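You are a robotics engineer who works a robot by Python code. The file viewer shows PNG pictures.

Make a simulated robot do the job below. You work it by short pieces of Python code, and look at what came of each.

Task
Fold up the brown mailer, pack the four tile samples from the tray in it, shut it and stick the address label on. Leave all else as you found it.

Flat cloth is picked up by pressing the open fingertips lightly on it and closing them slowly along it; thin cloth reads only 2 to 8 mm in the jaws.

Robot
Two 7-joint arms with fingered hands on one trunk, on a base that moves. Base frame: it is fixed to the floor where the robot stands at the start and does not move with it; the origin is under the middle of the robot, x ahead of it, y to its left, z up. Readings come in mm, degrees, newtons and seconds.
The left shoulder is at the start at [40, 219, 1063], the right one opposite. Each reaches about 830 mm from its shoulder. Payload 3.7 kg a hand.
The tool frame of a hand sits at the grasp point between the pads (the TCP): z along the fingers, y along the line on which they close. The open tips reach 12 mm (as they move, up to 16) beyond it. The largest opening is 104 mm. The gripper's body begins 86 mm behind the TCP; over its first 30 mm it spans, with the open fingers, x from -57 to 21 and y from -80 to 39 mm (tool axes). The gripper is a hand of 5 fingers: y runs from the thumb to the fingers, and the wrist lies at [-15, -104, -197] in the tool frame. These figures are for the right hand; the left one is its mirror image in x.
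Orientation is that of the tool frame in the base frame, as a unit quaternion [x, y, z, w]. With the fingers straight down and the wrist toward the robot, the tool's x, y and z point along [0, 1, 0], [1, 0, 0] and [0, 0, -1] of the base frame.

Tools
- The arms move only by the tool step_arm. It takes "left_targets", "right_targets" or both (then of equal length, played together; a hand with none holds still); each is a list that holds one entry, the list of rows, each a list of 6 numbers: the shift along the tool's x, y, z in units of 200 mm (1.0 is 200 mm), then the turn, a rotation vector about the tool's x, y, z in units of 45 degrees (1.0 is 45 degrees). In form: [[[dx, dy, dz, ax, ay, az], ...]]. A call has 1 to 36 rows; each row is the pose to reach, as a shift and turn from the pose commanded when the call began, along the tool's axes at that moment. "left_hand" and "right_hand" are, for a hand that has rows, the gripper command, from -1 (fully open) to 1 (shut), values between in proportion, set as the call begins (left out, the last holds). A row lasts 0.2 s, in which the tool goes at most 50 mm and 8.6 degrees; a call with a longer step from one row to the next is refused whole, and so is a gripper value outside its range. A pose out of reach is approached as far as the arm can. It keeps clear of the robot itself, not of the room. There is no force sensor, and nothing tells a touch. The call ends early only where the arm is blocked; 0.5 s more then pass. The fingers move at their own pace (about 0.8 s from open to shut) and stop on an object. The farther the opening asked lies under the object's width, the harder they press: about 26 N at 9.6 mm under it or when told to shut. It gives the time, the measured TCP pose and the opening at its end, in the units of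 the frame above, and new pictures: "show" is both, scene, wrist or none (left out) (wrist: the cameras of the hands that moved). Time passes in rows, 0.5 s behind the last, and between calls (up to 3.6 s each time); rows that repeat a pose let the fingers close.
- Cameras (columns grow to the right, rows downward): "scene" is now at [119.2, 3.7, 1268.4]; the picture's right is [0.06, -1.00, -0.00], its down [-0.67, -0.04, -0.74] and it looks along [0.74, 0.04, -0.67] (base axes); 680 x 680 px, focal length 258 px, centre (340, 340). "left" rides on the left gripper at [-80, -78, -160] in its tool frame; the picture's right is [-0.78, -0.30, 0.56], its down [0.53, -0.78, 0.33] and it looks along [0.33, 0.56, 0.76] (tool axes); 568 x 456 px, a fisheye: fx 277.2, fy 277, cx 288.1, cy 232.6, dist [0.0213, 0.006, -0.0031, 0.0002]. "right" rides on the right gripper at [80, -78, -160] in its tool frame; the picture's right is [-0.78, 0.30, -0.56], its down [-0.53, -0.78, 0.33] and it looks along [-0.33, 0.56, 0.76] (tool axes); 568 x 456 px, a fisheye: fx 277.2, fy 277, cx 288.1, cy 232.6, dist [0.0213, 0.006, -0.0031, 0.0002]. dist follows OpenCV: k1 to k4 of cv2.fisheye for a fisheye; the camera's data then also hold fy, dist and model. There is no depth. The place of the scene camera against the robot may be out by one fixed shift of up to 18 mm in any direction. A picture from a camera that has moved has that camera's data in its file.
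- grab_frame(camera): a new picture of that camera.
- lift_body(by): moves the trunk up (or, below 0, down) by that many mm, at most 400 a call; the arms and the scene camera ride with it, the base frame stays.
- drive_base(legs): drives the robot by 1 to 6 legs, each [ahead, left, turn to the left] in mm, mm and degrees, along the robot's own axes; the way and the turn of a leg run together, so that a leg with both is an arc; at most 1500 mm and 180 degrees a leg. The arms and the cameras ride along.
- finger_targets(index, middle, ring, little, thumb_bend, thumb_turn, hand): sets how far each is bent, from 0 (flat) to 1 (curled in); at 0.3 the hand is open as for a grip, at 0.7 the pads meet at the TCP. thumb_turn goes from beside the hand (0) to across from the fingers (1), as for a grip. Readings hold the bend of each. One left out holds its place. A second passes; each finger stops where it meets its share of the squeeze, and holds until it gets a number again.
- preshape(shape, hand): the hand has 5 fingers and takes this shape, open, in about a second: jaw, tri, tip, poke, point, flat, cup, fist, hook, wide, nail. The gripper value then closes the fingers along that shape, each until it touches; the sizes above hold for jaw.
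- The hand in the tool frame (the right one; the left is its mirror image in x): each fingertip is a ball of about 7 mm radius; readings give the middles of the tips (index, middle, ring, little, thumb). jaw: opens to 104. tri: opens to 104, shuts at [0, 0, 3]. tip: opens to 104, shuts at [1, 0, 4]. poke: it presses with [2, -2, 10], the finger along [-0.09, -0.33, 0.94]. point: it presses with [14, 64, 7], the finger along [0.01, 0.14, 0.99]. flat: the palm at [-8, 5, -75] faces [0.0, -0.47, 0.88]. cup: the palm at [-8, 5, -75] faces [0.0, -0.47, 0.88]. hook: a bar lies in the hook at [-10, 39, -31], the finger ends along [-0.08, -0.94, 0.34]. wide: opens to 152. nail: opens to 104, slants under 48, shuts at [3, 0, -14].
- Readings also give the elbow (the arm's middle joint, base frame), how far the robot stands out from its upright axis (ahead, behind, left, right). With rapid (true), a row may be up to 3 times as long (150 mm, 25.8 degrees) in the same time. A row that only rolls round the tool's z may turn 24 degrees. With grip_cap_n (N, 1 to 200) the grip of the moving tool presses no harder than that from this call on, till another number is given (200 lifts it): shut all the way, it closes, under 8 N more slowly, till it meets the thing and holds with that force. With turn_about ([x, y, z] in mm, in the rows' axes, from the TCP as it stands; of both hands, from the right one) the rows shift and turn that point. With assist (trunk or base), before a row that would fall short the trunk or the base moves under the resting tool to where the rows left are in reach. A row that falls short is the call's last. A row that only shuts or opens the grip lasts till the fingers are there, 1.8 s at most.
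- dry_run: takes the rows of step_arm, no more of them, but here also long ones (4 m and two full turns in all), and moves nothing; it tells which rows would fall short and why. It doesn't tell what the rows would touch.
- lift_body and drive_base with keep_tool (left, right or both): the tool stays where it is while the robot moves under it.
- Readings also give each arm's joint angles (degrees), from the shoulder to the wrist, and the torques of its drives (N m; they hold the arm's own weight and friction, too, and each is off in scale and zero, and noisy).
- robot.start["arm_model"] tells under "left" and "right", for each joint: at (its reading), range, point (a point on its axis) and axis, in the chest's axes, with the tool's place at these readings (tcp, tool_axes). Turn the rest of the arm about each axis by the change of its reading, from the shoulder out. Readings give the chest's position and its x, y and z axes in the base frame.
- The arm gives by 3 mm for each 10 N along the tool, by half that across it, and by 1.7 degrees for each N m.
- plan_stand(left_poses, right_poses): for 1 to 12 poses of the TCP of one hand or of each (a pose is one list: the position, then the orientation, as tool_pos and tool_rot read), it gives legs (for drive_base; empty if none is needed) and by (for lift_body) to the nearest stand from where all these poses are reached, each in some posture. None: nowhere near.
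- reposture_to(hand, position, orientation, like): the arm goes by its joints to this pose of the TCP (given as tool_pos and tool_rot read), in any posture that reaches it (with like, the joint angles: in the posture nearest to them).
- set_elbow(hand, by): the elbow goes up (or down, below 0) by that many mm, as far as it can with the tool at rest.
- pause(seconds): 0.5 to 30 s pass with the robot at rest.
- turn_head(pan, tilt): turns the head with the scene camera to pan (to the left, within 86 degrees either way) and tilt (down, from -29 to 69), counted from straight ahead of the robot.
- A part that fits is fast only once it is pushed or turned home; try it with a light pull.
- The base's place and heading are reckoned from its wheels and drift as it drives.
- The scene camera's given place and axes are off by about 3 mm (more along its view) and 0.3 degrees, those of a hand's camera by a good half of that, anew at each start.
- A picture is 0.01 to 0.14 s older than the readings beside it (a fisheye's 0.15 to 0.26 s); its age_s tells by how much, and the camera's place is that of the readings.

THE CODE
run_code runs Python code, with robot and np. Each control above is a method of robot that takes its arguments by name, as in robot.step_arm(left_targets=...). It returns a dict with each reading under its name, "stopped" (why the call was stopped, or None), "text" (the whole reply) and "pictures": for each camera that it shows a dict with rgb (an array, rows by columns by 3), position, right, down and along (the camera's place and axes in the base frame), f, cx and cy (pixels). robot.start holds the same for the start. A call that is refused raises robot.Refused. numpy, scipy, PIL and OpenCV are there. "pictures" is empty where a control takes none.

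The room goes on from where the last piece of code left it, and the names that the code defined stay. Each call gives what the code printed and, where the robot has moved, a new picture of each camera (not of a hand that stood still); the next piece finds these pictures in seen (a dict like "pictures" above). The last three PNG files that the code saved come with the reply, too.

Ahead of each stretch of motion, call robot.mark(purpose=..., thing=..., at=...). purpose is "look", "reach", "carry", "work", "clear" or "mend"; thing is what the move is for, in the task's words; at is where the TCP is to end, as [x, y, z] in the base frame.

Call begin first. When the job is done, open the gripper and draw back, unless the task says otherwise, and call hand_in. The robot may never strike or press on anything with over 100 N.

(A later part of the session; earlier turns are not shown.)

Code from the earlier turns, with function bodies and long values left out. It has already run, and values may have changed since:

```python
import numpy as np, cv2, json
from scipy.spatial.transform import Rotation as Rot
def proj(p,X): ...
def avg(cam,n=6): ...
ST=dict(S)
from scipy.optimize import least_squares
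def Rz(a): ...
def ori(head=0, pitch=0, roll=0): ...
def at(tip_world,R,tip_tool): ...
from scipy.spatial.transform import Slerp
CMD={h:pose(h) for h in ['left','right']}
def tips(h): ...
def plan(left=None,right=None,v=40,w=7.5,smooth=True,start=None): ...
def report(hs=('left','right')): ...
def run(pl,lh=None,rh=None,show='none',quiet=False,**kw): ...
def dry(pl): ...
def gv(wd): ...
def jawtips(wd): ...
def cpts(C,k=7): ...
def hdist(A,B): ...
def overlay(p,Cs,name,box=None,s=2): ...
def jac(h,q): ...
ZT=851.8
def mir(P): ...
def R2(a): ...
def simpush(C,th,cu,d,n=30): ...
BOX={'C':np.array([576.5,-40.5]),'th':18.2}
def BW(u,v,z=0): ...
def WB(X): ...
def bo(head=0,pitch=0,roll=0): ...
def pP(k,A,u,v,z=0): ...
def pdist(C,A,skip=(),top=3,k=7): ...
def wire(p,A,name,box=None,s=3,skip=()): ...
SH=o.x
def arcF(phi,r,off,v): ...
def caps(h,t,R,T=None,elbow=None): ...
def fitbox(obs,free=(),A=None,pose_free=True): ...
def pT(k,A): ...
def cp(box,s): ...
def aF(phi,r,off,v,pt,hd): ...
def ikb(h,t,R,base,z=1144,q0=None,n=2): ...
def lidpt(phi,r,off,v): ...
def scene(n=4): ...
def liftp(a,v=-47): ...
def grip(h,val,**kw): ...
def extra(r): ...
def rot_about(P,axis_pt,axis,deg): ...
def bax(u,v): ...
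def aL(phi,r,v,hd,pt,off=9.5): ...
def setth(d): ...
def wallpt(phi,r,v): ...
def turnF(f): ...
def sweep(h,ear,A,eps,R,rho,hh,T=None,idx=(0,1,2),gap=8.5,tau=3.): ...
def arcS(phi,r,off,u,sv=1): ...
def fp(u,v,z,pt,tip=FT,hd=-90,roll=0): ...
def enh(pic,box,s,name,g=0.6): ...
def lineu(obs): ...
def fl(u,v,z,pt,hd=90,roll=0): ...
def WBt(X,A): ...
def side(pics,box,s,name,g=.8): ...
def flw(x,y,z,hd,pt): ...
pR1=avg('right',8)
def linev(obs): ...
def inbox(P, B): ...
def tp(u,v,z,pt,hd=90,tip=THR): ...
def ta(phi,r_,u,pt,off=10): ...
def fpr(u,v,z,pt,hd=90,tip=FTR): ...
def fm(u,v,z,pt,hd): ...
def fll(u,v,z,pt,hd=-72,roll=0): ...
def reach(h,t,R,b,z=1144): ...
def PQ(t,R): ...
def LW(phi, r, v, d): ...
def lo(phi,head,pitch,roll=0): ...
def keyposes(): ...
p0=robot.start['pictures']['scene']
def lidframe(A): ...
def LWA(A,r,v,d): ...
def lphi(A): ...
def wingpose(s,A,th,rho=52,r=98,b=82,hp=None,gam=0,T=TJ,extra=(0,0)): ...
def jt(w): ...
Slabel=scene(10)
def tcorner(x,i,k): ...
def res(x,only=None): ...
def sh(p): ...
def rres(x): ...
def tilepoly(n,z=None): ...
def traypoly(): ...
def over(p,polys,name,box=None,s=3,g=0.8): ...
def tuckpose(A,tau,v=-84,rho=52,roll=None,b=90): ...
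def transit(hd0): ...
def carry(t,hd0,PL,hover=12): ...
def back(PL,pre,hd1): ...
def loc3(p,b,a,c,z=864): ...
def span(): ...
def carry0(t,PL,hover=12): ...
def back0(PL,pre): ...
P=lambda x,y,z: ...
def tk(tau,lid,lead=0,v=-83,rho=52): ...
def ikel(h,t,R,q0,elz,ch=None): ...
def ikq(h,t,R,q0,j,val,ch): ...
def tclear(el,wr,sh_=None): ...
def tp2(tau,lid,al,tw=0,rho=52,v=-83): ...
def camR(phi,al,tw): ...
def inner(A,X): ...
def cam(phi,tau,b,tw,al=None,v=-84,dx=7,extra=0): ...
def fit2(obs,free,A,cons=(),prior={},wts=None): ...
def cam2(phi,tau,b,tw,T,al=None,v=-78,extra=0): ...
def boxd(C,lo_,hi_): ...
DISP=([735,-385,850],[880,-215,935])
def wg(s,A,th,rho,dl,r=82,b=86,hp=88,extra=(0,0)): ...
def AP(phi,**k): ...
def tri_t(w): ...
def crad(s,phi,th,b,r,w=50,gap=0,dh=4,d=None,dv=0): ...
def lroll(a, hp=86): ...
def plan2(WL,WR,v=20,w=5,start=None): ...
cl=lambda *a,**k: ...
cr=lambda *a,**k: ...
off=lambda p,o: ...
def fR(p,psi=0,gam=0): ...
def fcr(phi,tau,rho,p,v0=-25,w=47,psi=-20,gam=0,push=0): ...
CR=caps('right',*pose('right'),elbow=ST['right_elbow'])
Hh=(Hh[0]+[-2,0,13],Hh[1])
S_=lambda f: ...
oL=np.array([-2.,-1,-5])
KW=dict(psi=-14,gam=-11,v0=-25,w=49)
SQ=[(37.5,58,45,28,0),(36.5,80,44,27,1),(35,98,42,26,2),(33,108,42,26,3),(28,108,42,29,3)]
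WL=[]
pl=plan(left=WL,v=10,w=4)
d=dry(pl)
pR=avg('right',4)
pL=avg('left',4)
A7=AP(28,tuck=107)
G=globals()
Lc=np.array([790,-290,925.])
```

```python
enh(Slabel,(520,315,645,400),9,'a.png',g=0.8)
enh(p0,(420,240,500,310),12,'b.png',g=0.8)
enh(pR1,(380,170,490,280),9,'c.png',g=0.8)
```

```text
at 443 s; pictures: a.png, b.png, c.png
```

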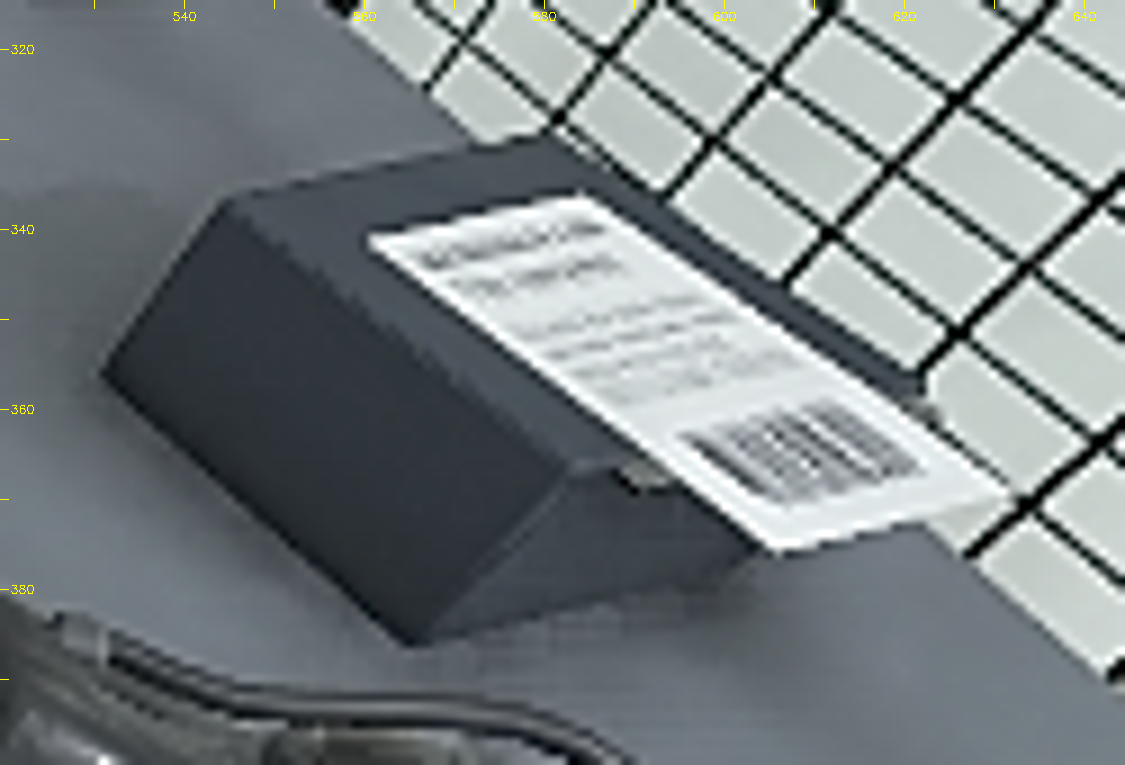

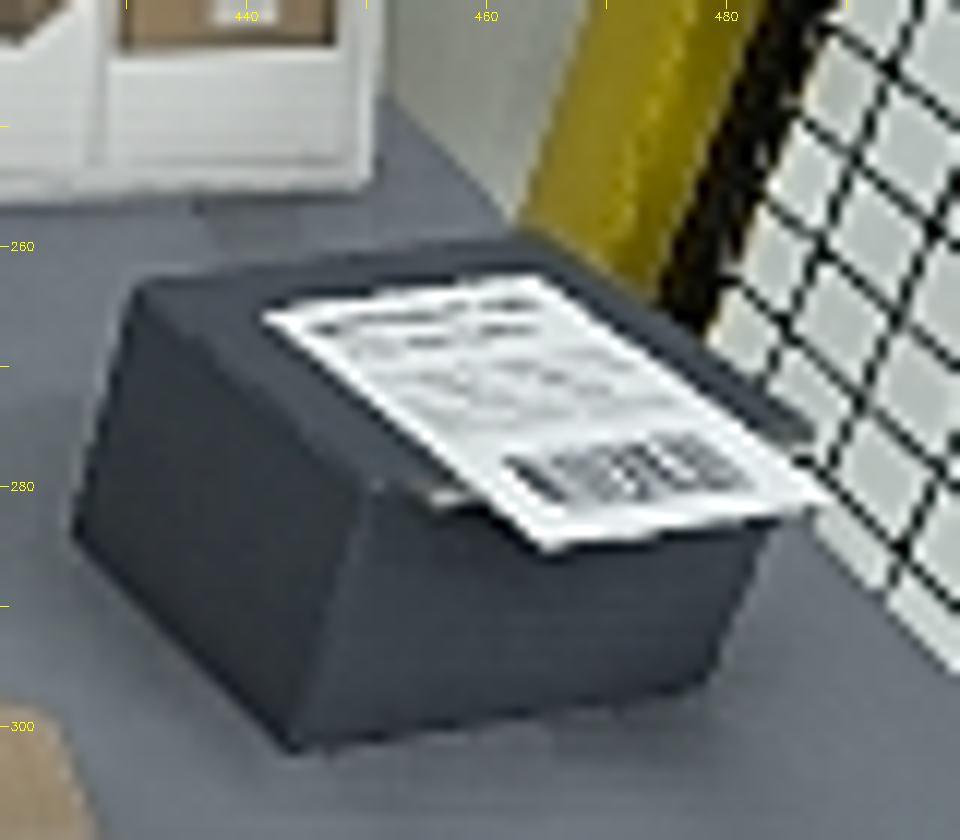

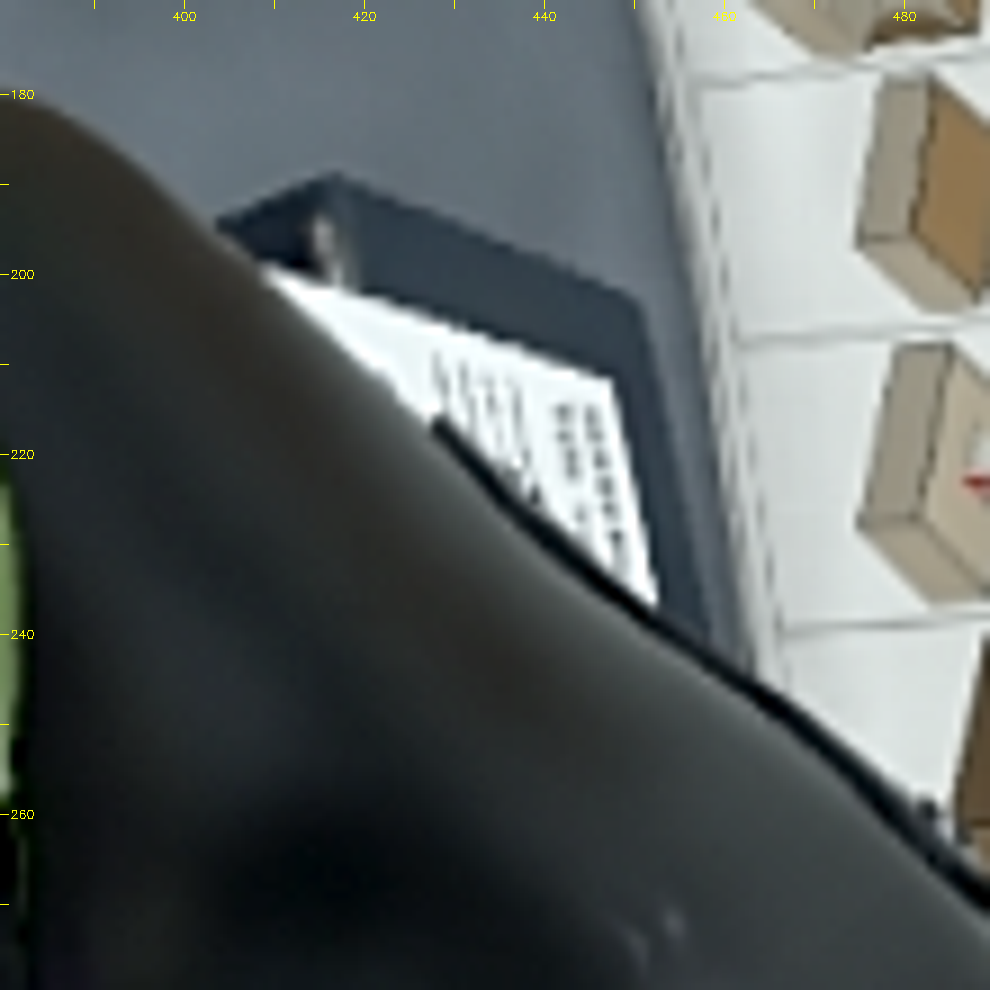

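```python
P0=dict(p0); P0['position']=np.array(p0['position'])+SH
print(SH)
def dmodel(x):
    cx,cy,a,L,Wd,H,l0,l1,lw,lv,zf,zn=x[:12]; f=lambda u,v,z:np.r_[np.array([cx,cy])+R2(a)@[u,v],z]
    return dict(tfl=f(L,Wd/2,ZT+H),tfr=f(L,-Wd/2,ZT+H),tnl=f(0,Wd/2,ZT+H),tnr=f(0,-Wd/2,ZT+H),bfl=f(L,Wd/2,ZT),bnl=f(0,Wd/2,ZT),bnr=f(0,-Wd/2,ZT),
      lfl=f(l1,lv+lw/2,ZT+H+zf),lfr=f(l1,lv-lw/2,ZT+H+zf),lnl=f(l0,lv+lw/2,ZT+H+zn),lnr=f(l0,lv-lw/2,ZT+H+zn))
O1=dict(lfl=(560.3,340.8),lfr=(584.5,335.9),lnl=(605.9,376.2),lnr=(633,369.7),tfl=(544.5,336.4),tfr=(580.4,329.3),tnl=(583.4,365.8),tnr=(622.3,356.7),bfl=(530.4,355.9),bnl=(565.3,386.5))
O2=dict(lfl=(441.2,265.8),lfr=(464.3,262.4),lnl=(464.8,285.3),lnr=(489.1,281.4),tfl=(430.8,263.3),tfr=(463.7,258.7),tnl=(450.5,279.5),tnr=(487.8,274.9),bfl=(425.2,283.9),bnl=(443.7,302.6),bnr=(478.8,296.6))
def res(x):
    M=dmodel(x); sh_=np.r_[x[12:14],0]
    return np.concatenate([proj(Slabel,M[k])-O1[k] for k in O1]+[proj(P0,M[k]+sh_)-O2[k] for k in O2]+[[x[10]/1.,x[12]/8,x[13]/8]])
o=least_squares(res,[773,-312,17,105,110,70,-40,90,70,0,0.5,0,0,0]); DM=o.x; print(DM.round(1),np.abs(o.fun).max().round(1)); print({k:v.round() for k,v in dmodel(DM).items()})
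```

```text
[-12.06597267   4.56174341   6.26139514]
[ 7.746e+02 -3.093e+02  1.790e+01  1.069e+02  1.163e+02  7.200e+01
 -3.460e+01  8.120e+01  7.700e+01 -1.500e+00  3.000e-01 -6.000e-01
 -1.200e+00 -1.600e+00] 0.8
{'tfl': array([ 858., -221.,  924.]), 'tfr': array([ 894., -332.,  924.]), 'tnl': array([ 757., -254.,  924.]), 'tnr': array([ 792., -365.,  924.]), 'bfl': array([ 858., -221.,  852.]), 'bnl': array([ 757., -254.,  852.]), 'bnr': array([ 792., -365.,  852.]), 'lfl': array([ 841., -249.,  924.]), 'lfr': array([ 864., -322.,  924.]), 'lnl': array([ 730., -285.,  923.]), 'lnr': array([ 754., -358.,  923.])}
at 443 s; pictures: none, as the robot has not moved
```

```python
pS=scene(12); enh(pS,(465,288,535,325),18,'a.png',g=1.0)
Cc=np.array([1040,-300,900.])
best=[]
for k,v in list(G.items()):
    if isinstance(v,dict) and 'rgb' in v and 'position' in v:
        uv=proj(v,Cc); dist=np.linalg.norm(Cc-v['position']); front=(Cc-v['position'])@v['along']>0
        if front and 0<uv[0]<v['rgb'].shape[1] and 0<uv[1]<v['rgb'].shape[0]: best.append((round(dist),k,uv.round()))
print(sorted(best,key=lambda a:a[0])[:10])
```

```text
[(607, 'pR0', array([483., 281.])), (607, 'pR2', array([482., 281.])), (608, 'pR1', array([482., 283.])), (626, 'Rp', array([495., 372.])), (657, 'Lp', array([ 61., 283.])), (680, 'L1', array([ 87., 264.])), (699, 'pL', array([420., 114.])), (720, 'pL0', array([242.,  52.])), (792, 'L5', array([330., 231.])), (808, 'pL1', array([231., 241.]))]
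at 443 s; pictures: a.png
```

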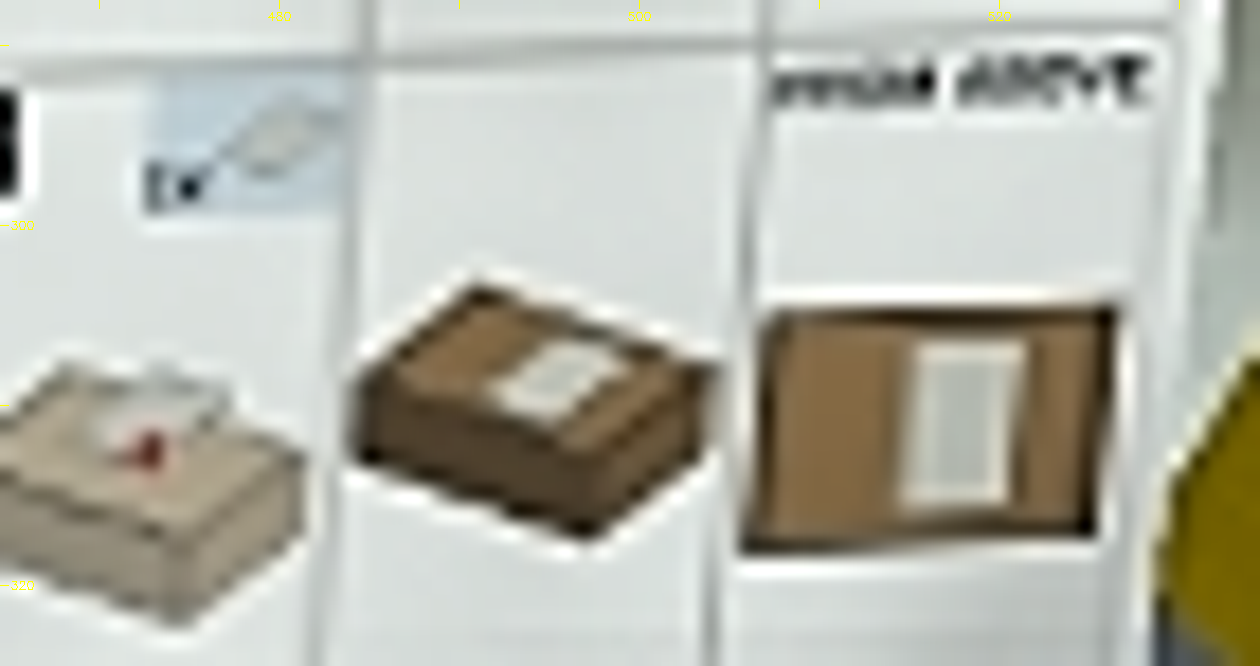

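```python
DW=lambda u,v,z:np.r_[DM[:2]+R2(DM[2])@[u,v],z]
ZL=923.5
def pinch(X,hd,p): R=ori(hd,p); return (np.array(X,float)-R[:,2]*3.5,R)
GL=pinch(DW(-21.6,-1.5,ZL),17.9,62); PRE=pinch(DW(-75,-1.5,ZL+6),17.9,62)
PB=pinch(BW(-45,-20,77.5+26),BOX['th'],58)
qr=np.array(ST['right_joint angles'])
for base in ((234.4,262.4,0),(215,150,0),(200,60,0)):
    print(base); q=qr
    for nm,P_ in(('pre',PRE),('grasp',GL),('mid',pinch([680,-100,1000],12,55)),('box',PB)):
        q,e,mg,el,wr=ikb('right',*P_,base,z=1228,q0=q,n=1); print(' ',nm,q.round(),round(e,1),round(mg),el.round(),wr.round())
t0,R0=CMD['right']
rows=[(t0+[0,-40,50],R0),((t0+PRE[0])/2+[0,0,90],Slerp([0,1],Rot.from_matrix([R0,PRE[1]]))(0.6).as_matrix()),PRE,GL,(GL[0]+[-50,0,70],GL[1]),pinch([680,-100,1010],12,55),(PB[0]+[0,0,40],PB[1]),PB]
d=dry({'right':rows}); print(d['text'])
```

```text
(234.4, 262.4, 0)
  pre [  21.   38.   55.   36.  103.  -84. -103.] 0.0 31 [ 368. -163. 1009.] [ 493. -418.  932.]
  grasp [  31.   38.   55.   26.   95.  -82. -109.] 0.1 24 [ 407. -164. 1030.] [ 544. -401.  926.]
  mid [-16.  17.  33. 119.  86. -37. -54.] 0.0 25 [204. -60. 937.] [ 464. -161. 1030.]
  box [-22.  20. -25. 129. -73. -28.  78.] 0.0 15 [180. -58. 943.] [428.  95. 976.]
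(215, 150, 0)
  pre [  9.  19.  50.  72. 104. -70. -91.] 0.0 42 [ 313. -186.  940.] [ 493. -418.  932.]
  grasp [ 17.  18.  46.  65. 100. -67. -94.] 0.0 41 [ 351. -181.  949.] [ 544. -401.  926.]
  mid [-18.  25.   7. 128.  33. -17.  -6.] 0.0 16 [ 184. -202.  949.] [ 464. -161. 1030.]
  box [ -6.  12. -46. 118. -77. -45.  73.] 0.0 26 [ 237. -120.  916.] [428.  95. 976.]
(200, 60, 0)
  pre [  2.  11.  38.  87. 105. -56. -89.] 0.0 34 [ 265. -233.  921.] [ 493. -418.  932.]
  grasp [  9.  11.  34.  79. 103. -53. -92.] 0.0 34 [ 304. -231.  927.] [ 544. -401.  926.]
  mid [ -8.  28. -17. 129. -24. -26.  46.] 0.0 15 [ 220. -302.  946.] [ 464. -161. 1030.]
  box [ 14.   6. -66. 105. -73. -65.  77.] 0.0 29 [ 322. -173.  923.] [428.  95. 976.]
8 rows; every row is in reach
right fingertips at the last pose, as now bent (base frame): [[672.0, 132.0, 982.0], [673.0, 115.0, 982.0], [672.0, 99.0, 985.0], [664.0, 83.0, 993.0], [637.0, 123.0, 927.0]]
every row is in reach
right fingertips at the last pose, as now bent (base frame): [[672.0, 132.0, 982.0], [673.0, 115.0, 982.0], [672.0, 99.0, 985.0], [664.0, 83.0, 993.0], [637.0, 123.0, 927.0]]
at 443 s; pictures: scene
```

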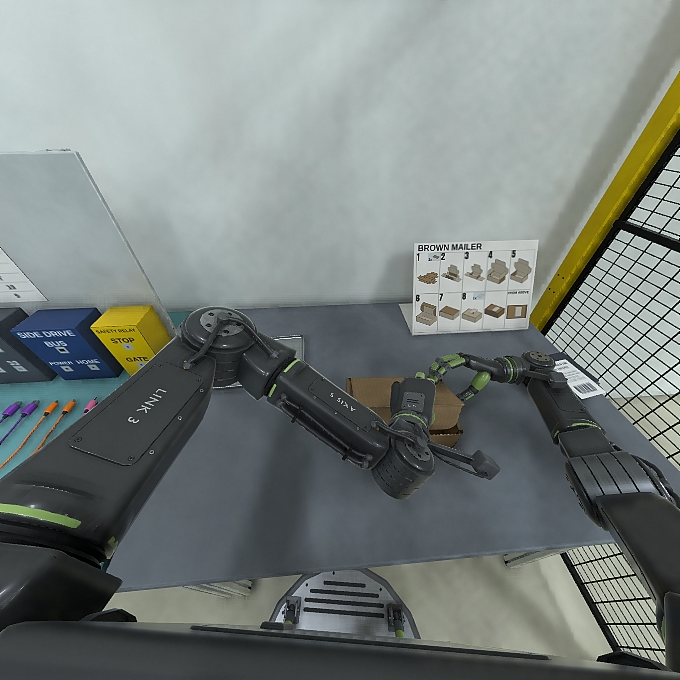

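```python
def fpress(phi,r,p,v=-35,w=49,psi=-14,gam=-11,d=-6):
    A=AP(phi,tuck=93); T=tri_t(w)*[-1,1,1]; R=fR(p,psi,gam); X=LWA(A,r,v,d); t=at(X,R,(T[0]+T[1])/2); return (t,R),A,WB(t+R@T[4]).round()
WL=[]
for phi,tau,rho,p,pu in ((24,106,42,28,3),(20,103,41,30,3)):
    P_,A,F,X=fcr(phi,tau,rho,p,push=pu,**KW); WL.append(off(P_,oL)); print(F,X,WB(P_[0]).round(),pdist(caps('left',*P_,tri_t(49)),A,top=3))
for phi,r_,p in ((17,113,22),(14,117,12)):
    P_,A,X=fpress(phi,r_,p,v=-38); WL.append(off(P_,oL)); print(X,WB(P_[0]).round(),pdist(caps('left',*P_,tri_t(49)),A,top=4),hdist(caps('left',*P_,tri_t(49)),CR))
pl=plan(left=WL,v=7,w=4.5); d=dry(pl); assert 'every row' in d['text']
```

```text
[array([108., -47.,  -8.]), array([101., -31.,  -7.])] [-71. -25.  95.] [-44. -31. 113.] [(-3.5, 'tuck', 'th'), (-2.9, 'lid', 'f1'), (14.6, 'front', 'th')]
[array([108., -47.,  -7.]), array([102., -30.,  -6.])] [-74. -25.  86.] [-48. -31. 105.] [(-3.6, 'lid', 'f1'), (-3.5, 'tuck', 'th'), (5.3, 'front', 'th')]
[-87. -23.  90.] [-59. -30. 105.] [(-4.7, 'lid', 'f1'), (5.1, 'tuck', 'th'), (9.5, 'front', 'th'), (55.4, 'wingR', 'f0')] (41.3, 'f0', 'f0')
[-96. -23.  96.] [-66. -29. 106.] [(-5.0, 'lid', 'f1'), (16.0, 'tuck', 'th'), (19.1, 'front', 'th'), (55.4, 'wingR', 'f0')] (42.0, 'p0', 'f0')
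9 rows; every row is in reach
left fingertips at the last pose, as now bent (base frame): [[660.0, 100.0, 966.0], [664.0, 118.0, 962.0], [620.0, 153.0, 1008.0], [620.0, 165.0, 1012.0], [598.0, 120.0, 952.0]]
at 443 s; pictures: scene
```

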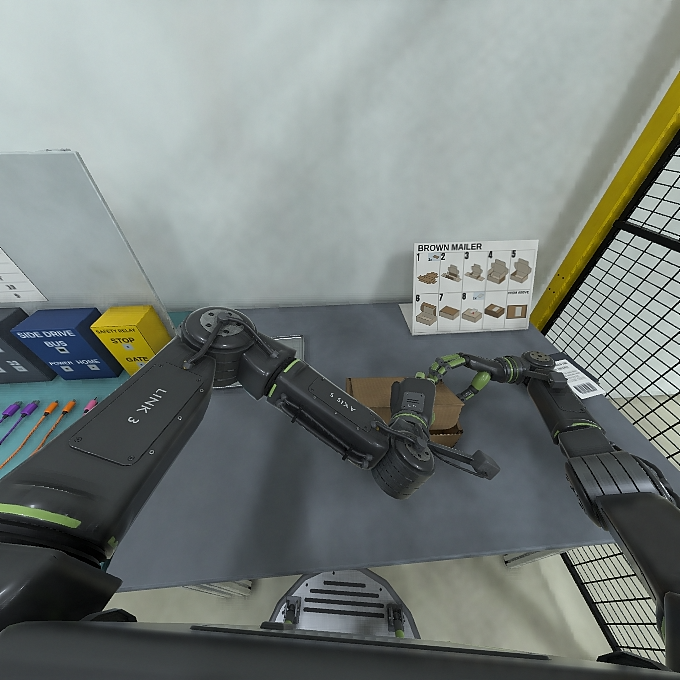

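```python
robot.mark(purpose='work',thing='lid of the mailer, tuck inside',at=WL[-1][0].round().tolist())
r=run(pl); report(['right'])
pR=avg('right',4); pL=avg('left',4)
A7=AP(14,tuck=90)
wire(pR,A7,'wR.png',(60,100,460,456),3); wire(pL,A7,'wL.png',None,2)
```

```text
left tcp [632.3 116.1 963.1] err [2.6 1.7 7.5] 0.8 deg w 49.4 q [82, 2, -103, 111, 26, -84, 112] elb [ 588.  471. 1178.]
   tips tool [[-9.2, 32.2, 3.7], [7.7, 31.8, 4.2], [25.0, -8.2, -55.4], [35.8, -8.2, -62.2], [0.1, -33.2, 3.0]] tq [8.59, -0.31, 5.47, 0.4, 0.15, -0.11, -0.13]
right tcp [711.9  52.3 958.2] err [ 4.9 -2.7 -2.9] 0.5 deg w 50.2 q [45, 29, -23, 40, 123, -104, -63] elb [ 486. -104. 1046.]
   tips tool [[6.0, 31.5, 3.8], [-10.7, 32.0, 4.2], [-26.6, 33.1, -0.3], [-41.8, 35.3, -12.2], [1.2, -33.4, 2.7]] tq [11.79, 4.91, 3.05, 5.24, 0.41, -0.08, -0.26]
at 445 s; pictures: scene, left, wR.png, wL.png
```

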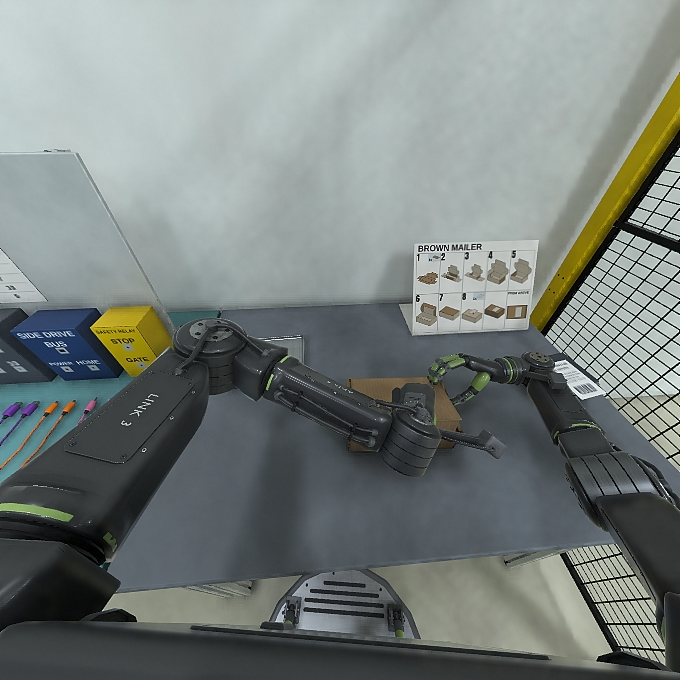

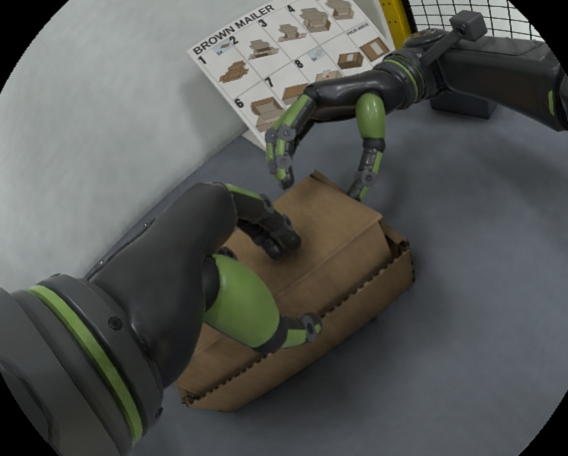

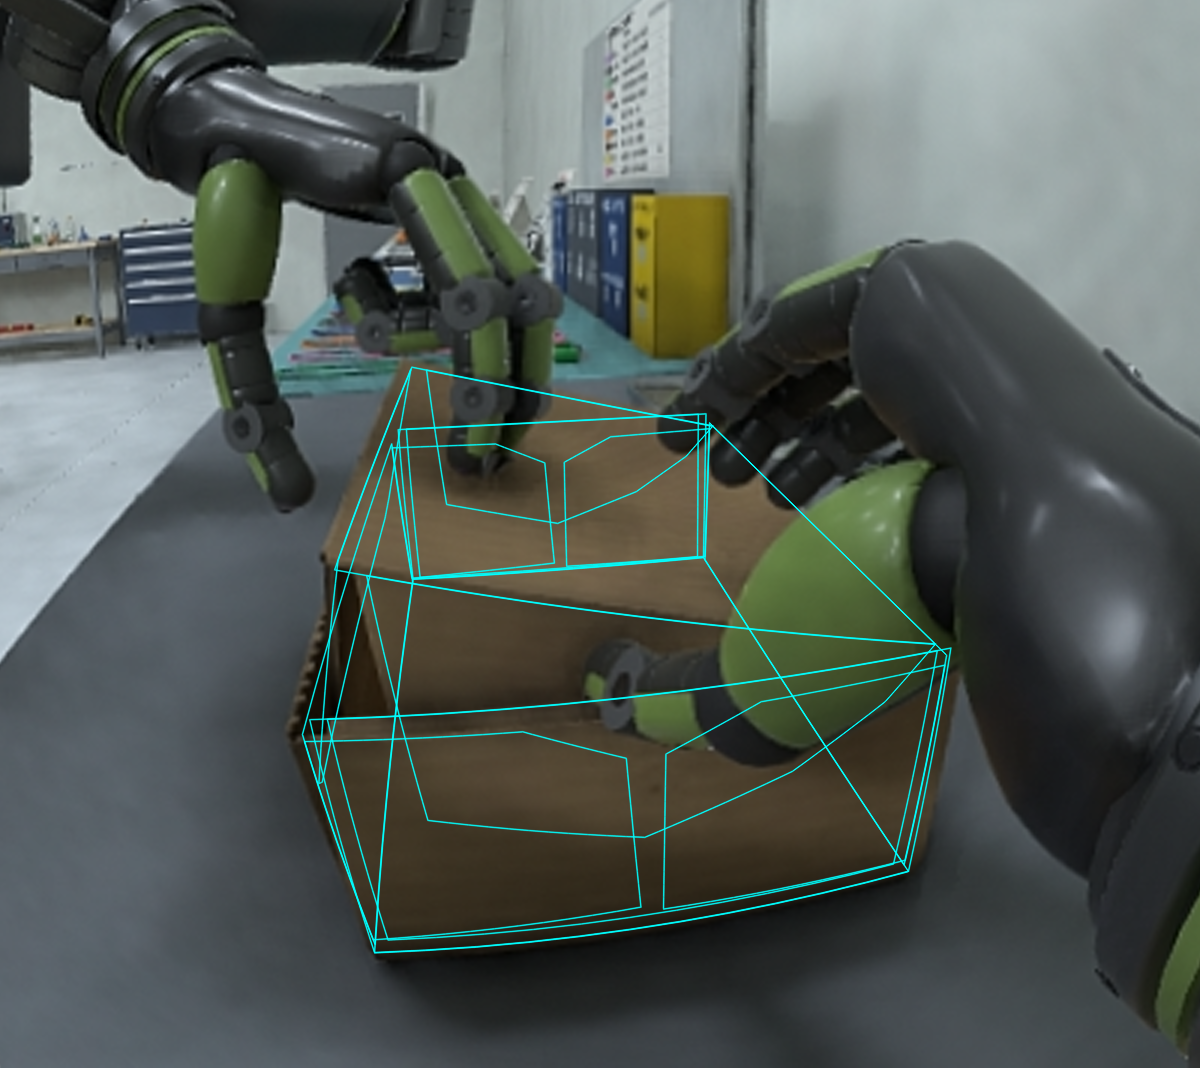

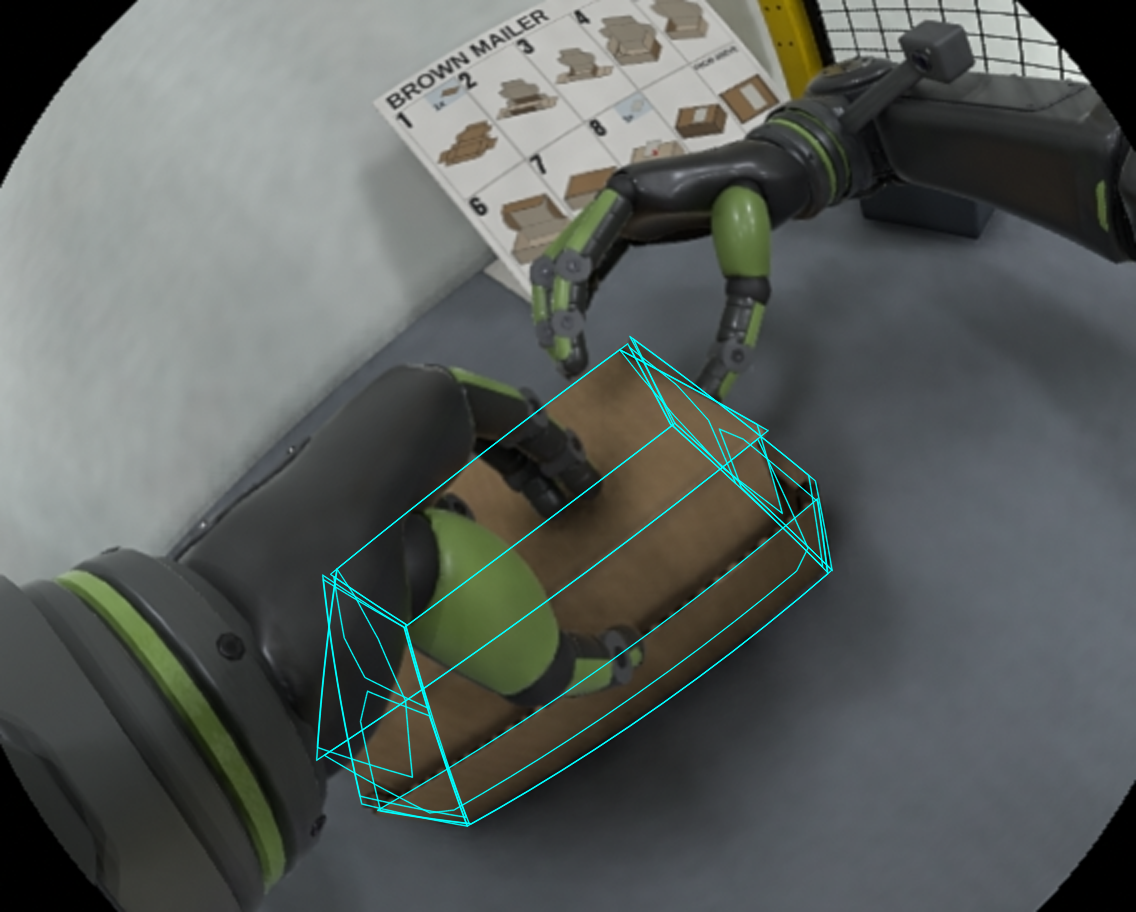

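```python
oL=np.array([-2.3,-1.3,-5.5])
t0,R0=CMD['right']
WR=[(t0-R0[:,2]*28+[0,-4,4],R0),(t0-R0[:,2]*45+[-25,-18,12],Rz(-7)@R0),(t0-R0[:,2]*50+[-45,-30,14],Rz(-14)@R0),(t0-R0[:,2]*52+[-55,-38,14],Rz(-18)@R0)]
WL=[off(fpress(*a,v=-38)[0],oL) for a in ((13,117,11),(7,119,9),(1,120,8),(-2.5,120,8))]
pl=plan2(WL,WR,v=13,w=4); 
for a,b in zip(pl['left'],pl['right']): print(WB(a[0]).round(),WB(b[0]).round(),boxd(caps('right',*b,jt(50)),*DISP))
d=dry(pl); assert 'every row' in d['text']
robot.mark(purpose='work',thing='lid of the mailer, press shut',at=WL[-1][0].round().tolist())
r=run(pl); print([WB(x).round(1) for x in tips('left')[[0,1,4]]])
pR=avg('right',4); pL=avg('left',4)
A7=AP(0,tuck=88)
wire(pR,A7,'wR.png',(60,100,460,456),3,skip=('wingR','wingL','earBR','earBL','earFR','earFL','inL','inR')); enh(pR,(100,150,420,440),4,'a.png',g=0.8)
```

```text
[-68. -30. 101.] [  10. -102.  112.] (37, 'wrist')
[-68. -31. 101.] [  14. -110.  117.] (37, 'wrist')
[-69. -31. 100.] [  15. -118.  123.] (38, 'wrist')
[-70. -31.  98.] [  13. -127.  129.] (40, 'wrist')
[-71. -31.  95.] [   6. -136.  136.] (44, 'wrist')
[-73. -31.  90.] [  -2. -144.  141.] (48, 'wrist')
[-75. -31.  85.] [ -10. -151.  144.] (53, 'wrist')
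[-76. -31.  80.] [ -20. -158.  146.] (61, 'wrist')
[-76. -31.  74.] [ -27. -164.  147.] (69, 'wrist')
[-77. -31.  70.] [ -33. -169.  147.] (76, 'wrist')
10 rows; every row is in reach
left fingertips at the last pose, as now bent (base frame): [[652.0, 99.0, 932.0], [655.0, 115.0, 929.0], [613.0, 152.0, 977.0], [615.0, 164.0, 982.0], [590.0, 119.0, 922.0]]
right fingertips at the last pose, as now bent (base frame): [[691.0, -3.0, 1021.0], [705.0, -6.0, 1011.0], [718.0, -12.0, 1004.0], [733.0, -24.0, 1003.0], [657.0, -37.0, 977.0]]
left tcp [623.1 113.2 932.5] err [ 1.9 -0.3  8.5] 0.7 deg w 49.7 q [79, 1, -105, 108, 27, -82, 112] elb [ 585.  467. 1164.]
   tips tool [[-9.2, 32.2, 3.7], [8.9, 30.4, 3.1], [25.0, -8.2, -55.4], [35.8, -8.2, -62.2], [0.1, -33.2, 3.0]] tq [7.46, 0.03, 3.65, -0.89, 0.72, -0.35, -0.17]
right tcp [677.3 -23.7 998.6] err [ 3.1 -1.8 -2.9] 0.2 deg w 50.0 q [23, 45, -8, 68, 133, -88, -52] elb [ 377. -179. 1031.]
   tips tool [[6.0, 31.5, 3.8], [-10.7, 32.0, 4.2], [-26.6, 33.1, -0.3], [-41.8, 35.3, -12.2], [-0.4, -32.8, 3.8]] tq [9.06, 9.66, 4.99, 5.8, 0.87, 0.06, -0.04]
[array([-45.9, -48.4,  81.1]), array([-42.8, -30.7,  77.9]), array([-106.2,  -23.6,   70.4])]
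at 448 s; pictures: scene, right, left, wR.png, a.png
```

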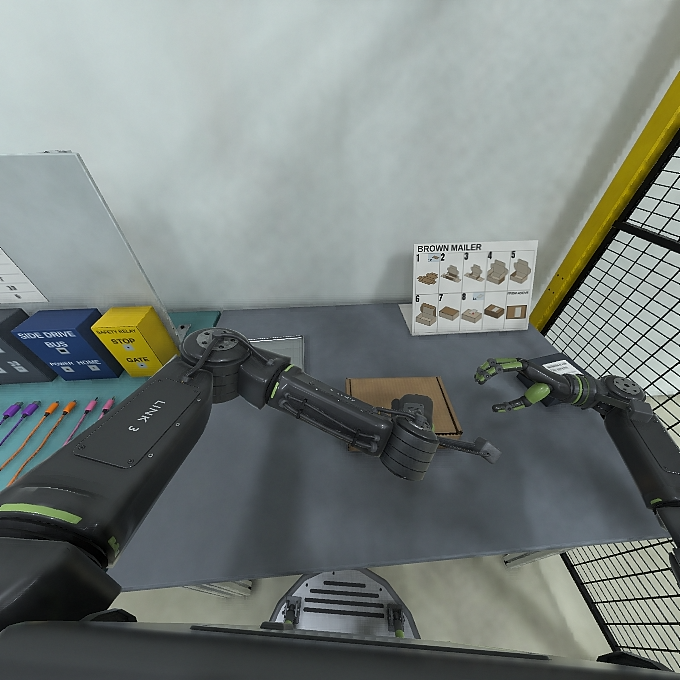

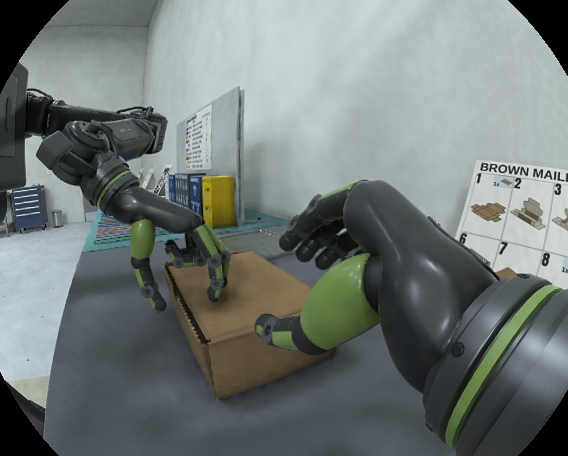

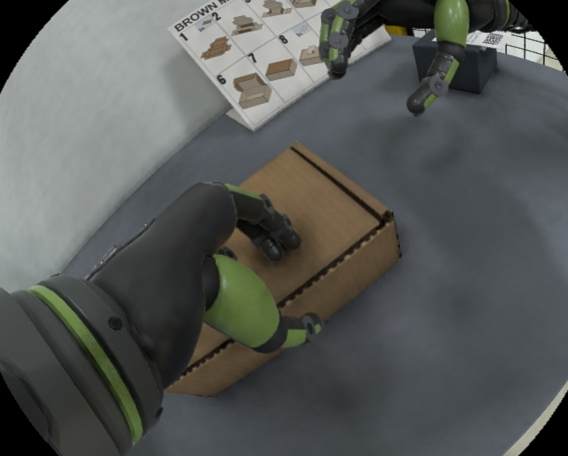

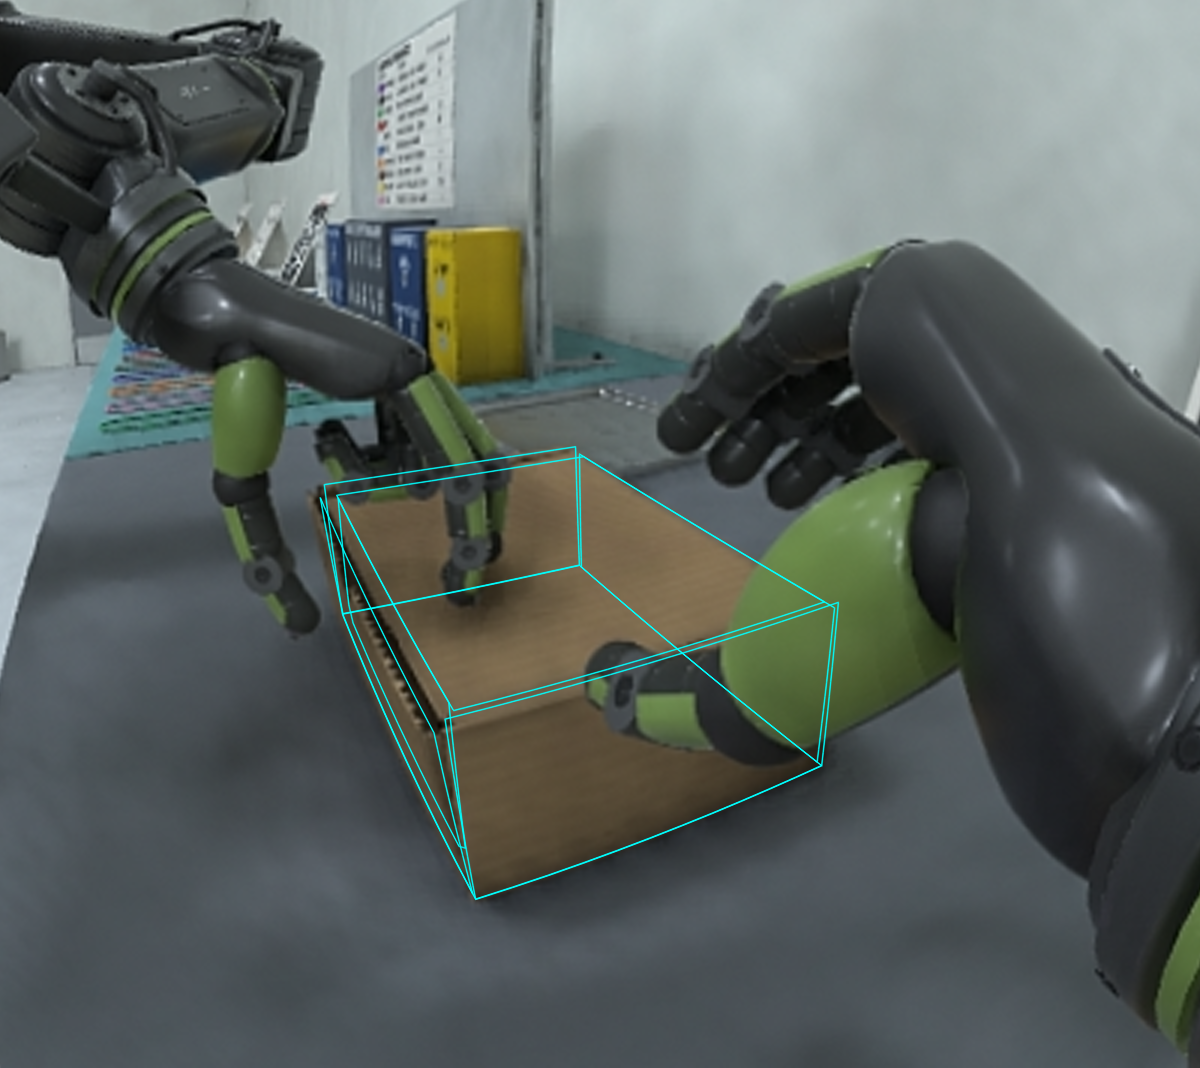

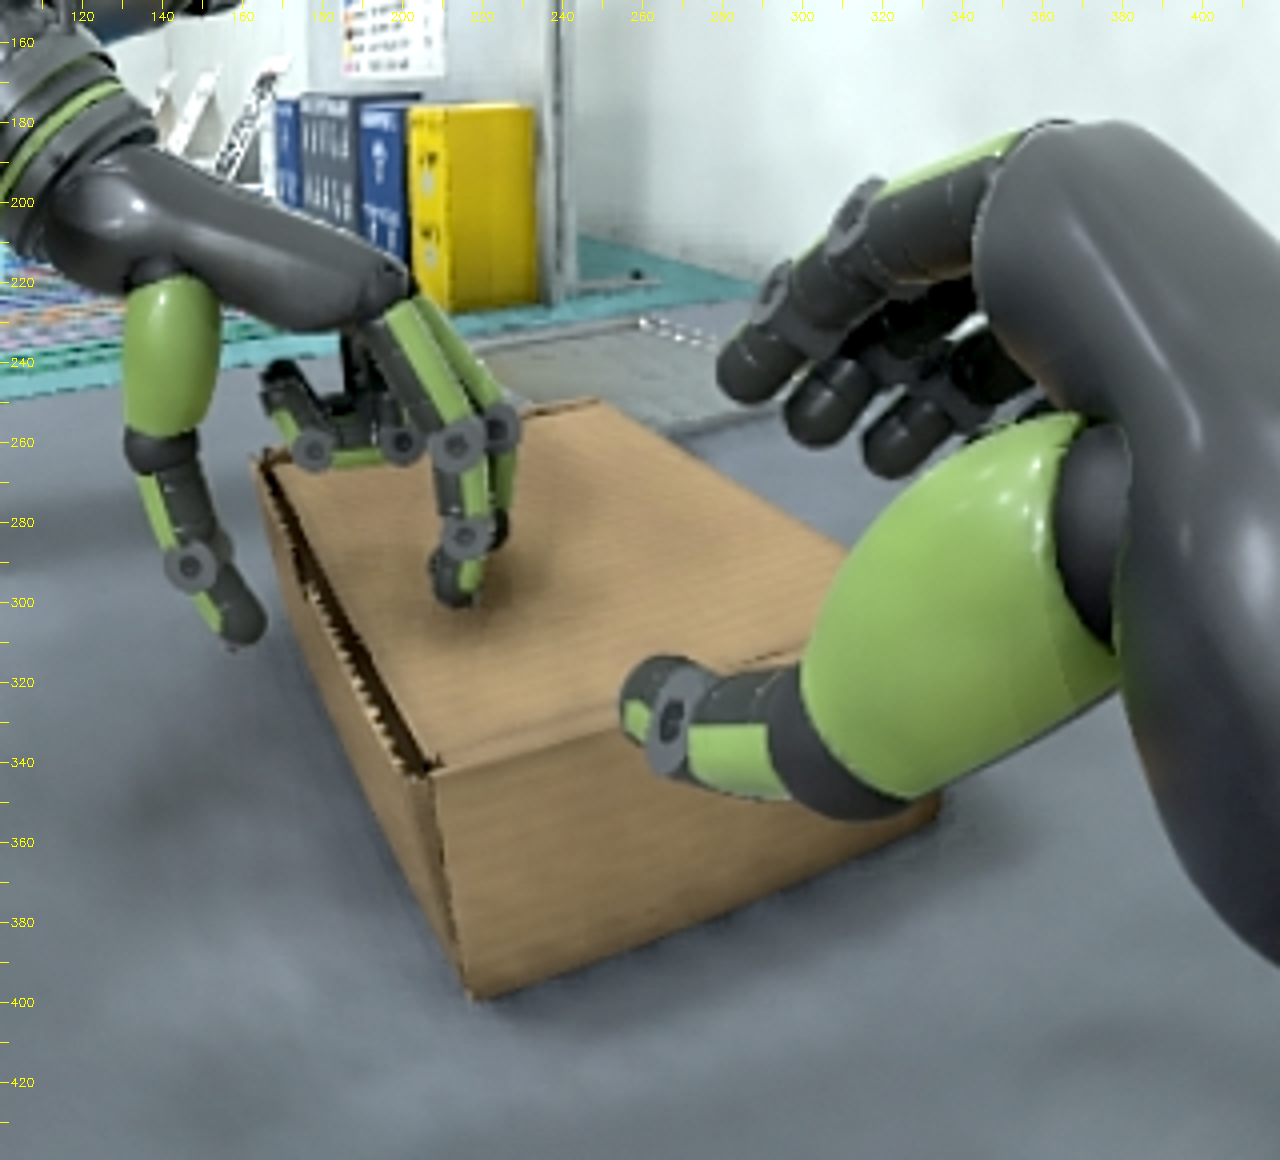

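```python
t0,R0=CMD['left']
rows=[(t0+[0,0,-3],R0),(t0+[0,0,-5],R0),(t0+[0,0,-5],R0),(t0+[0,0,3],R0),(t0+[2,4,22],R0),(t0+[6,12,40],R0)]
robot.mark(purpose='work',thing='lid of the mailer, press home',at=(t0+[0,0,-5]).round().tolist())
r=run({'left':rows})
pR=avg('right',4); pL=avg('left',4)
enh(pR,(100,150,420,440),4,'a.png',g=0.8)
```

```text
left tcp [628.2 126.7 969.1] err [1.  1.2 5.1] 0.3 deg w 49.7 q [82, 4, -101, 112, 32, -83, 109] elb [ 587.  483. 1185.]
   tips tool [[-9.2, 32.2, 3.7], [8.9, 31.9, 3.7], [25.0, -8.2, -55.4], [35.8, -8.2, -62.2], [0.1, -33.2, 3.0]] tq [11.1, -0.38, 6.96, -0.88, -0.73, -0.37, -0.14]
at 449 s; pictures: scene, left, a.png
```

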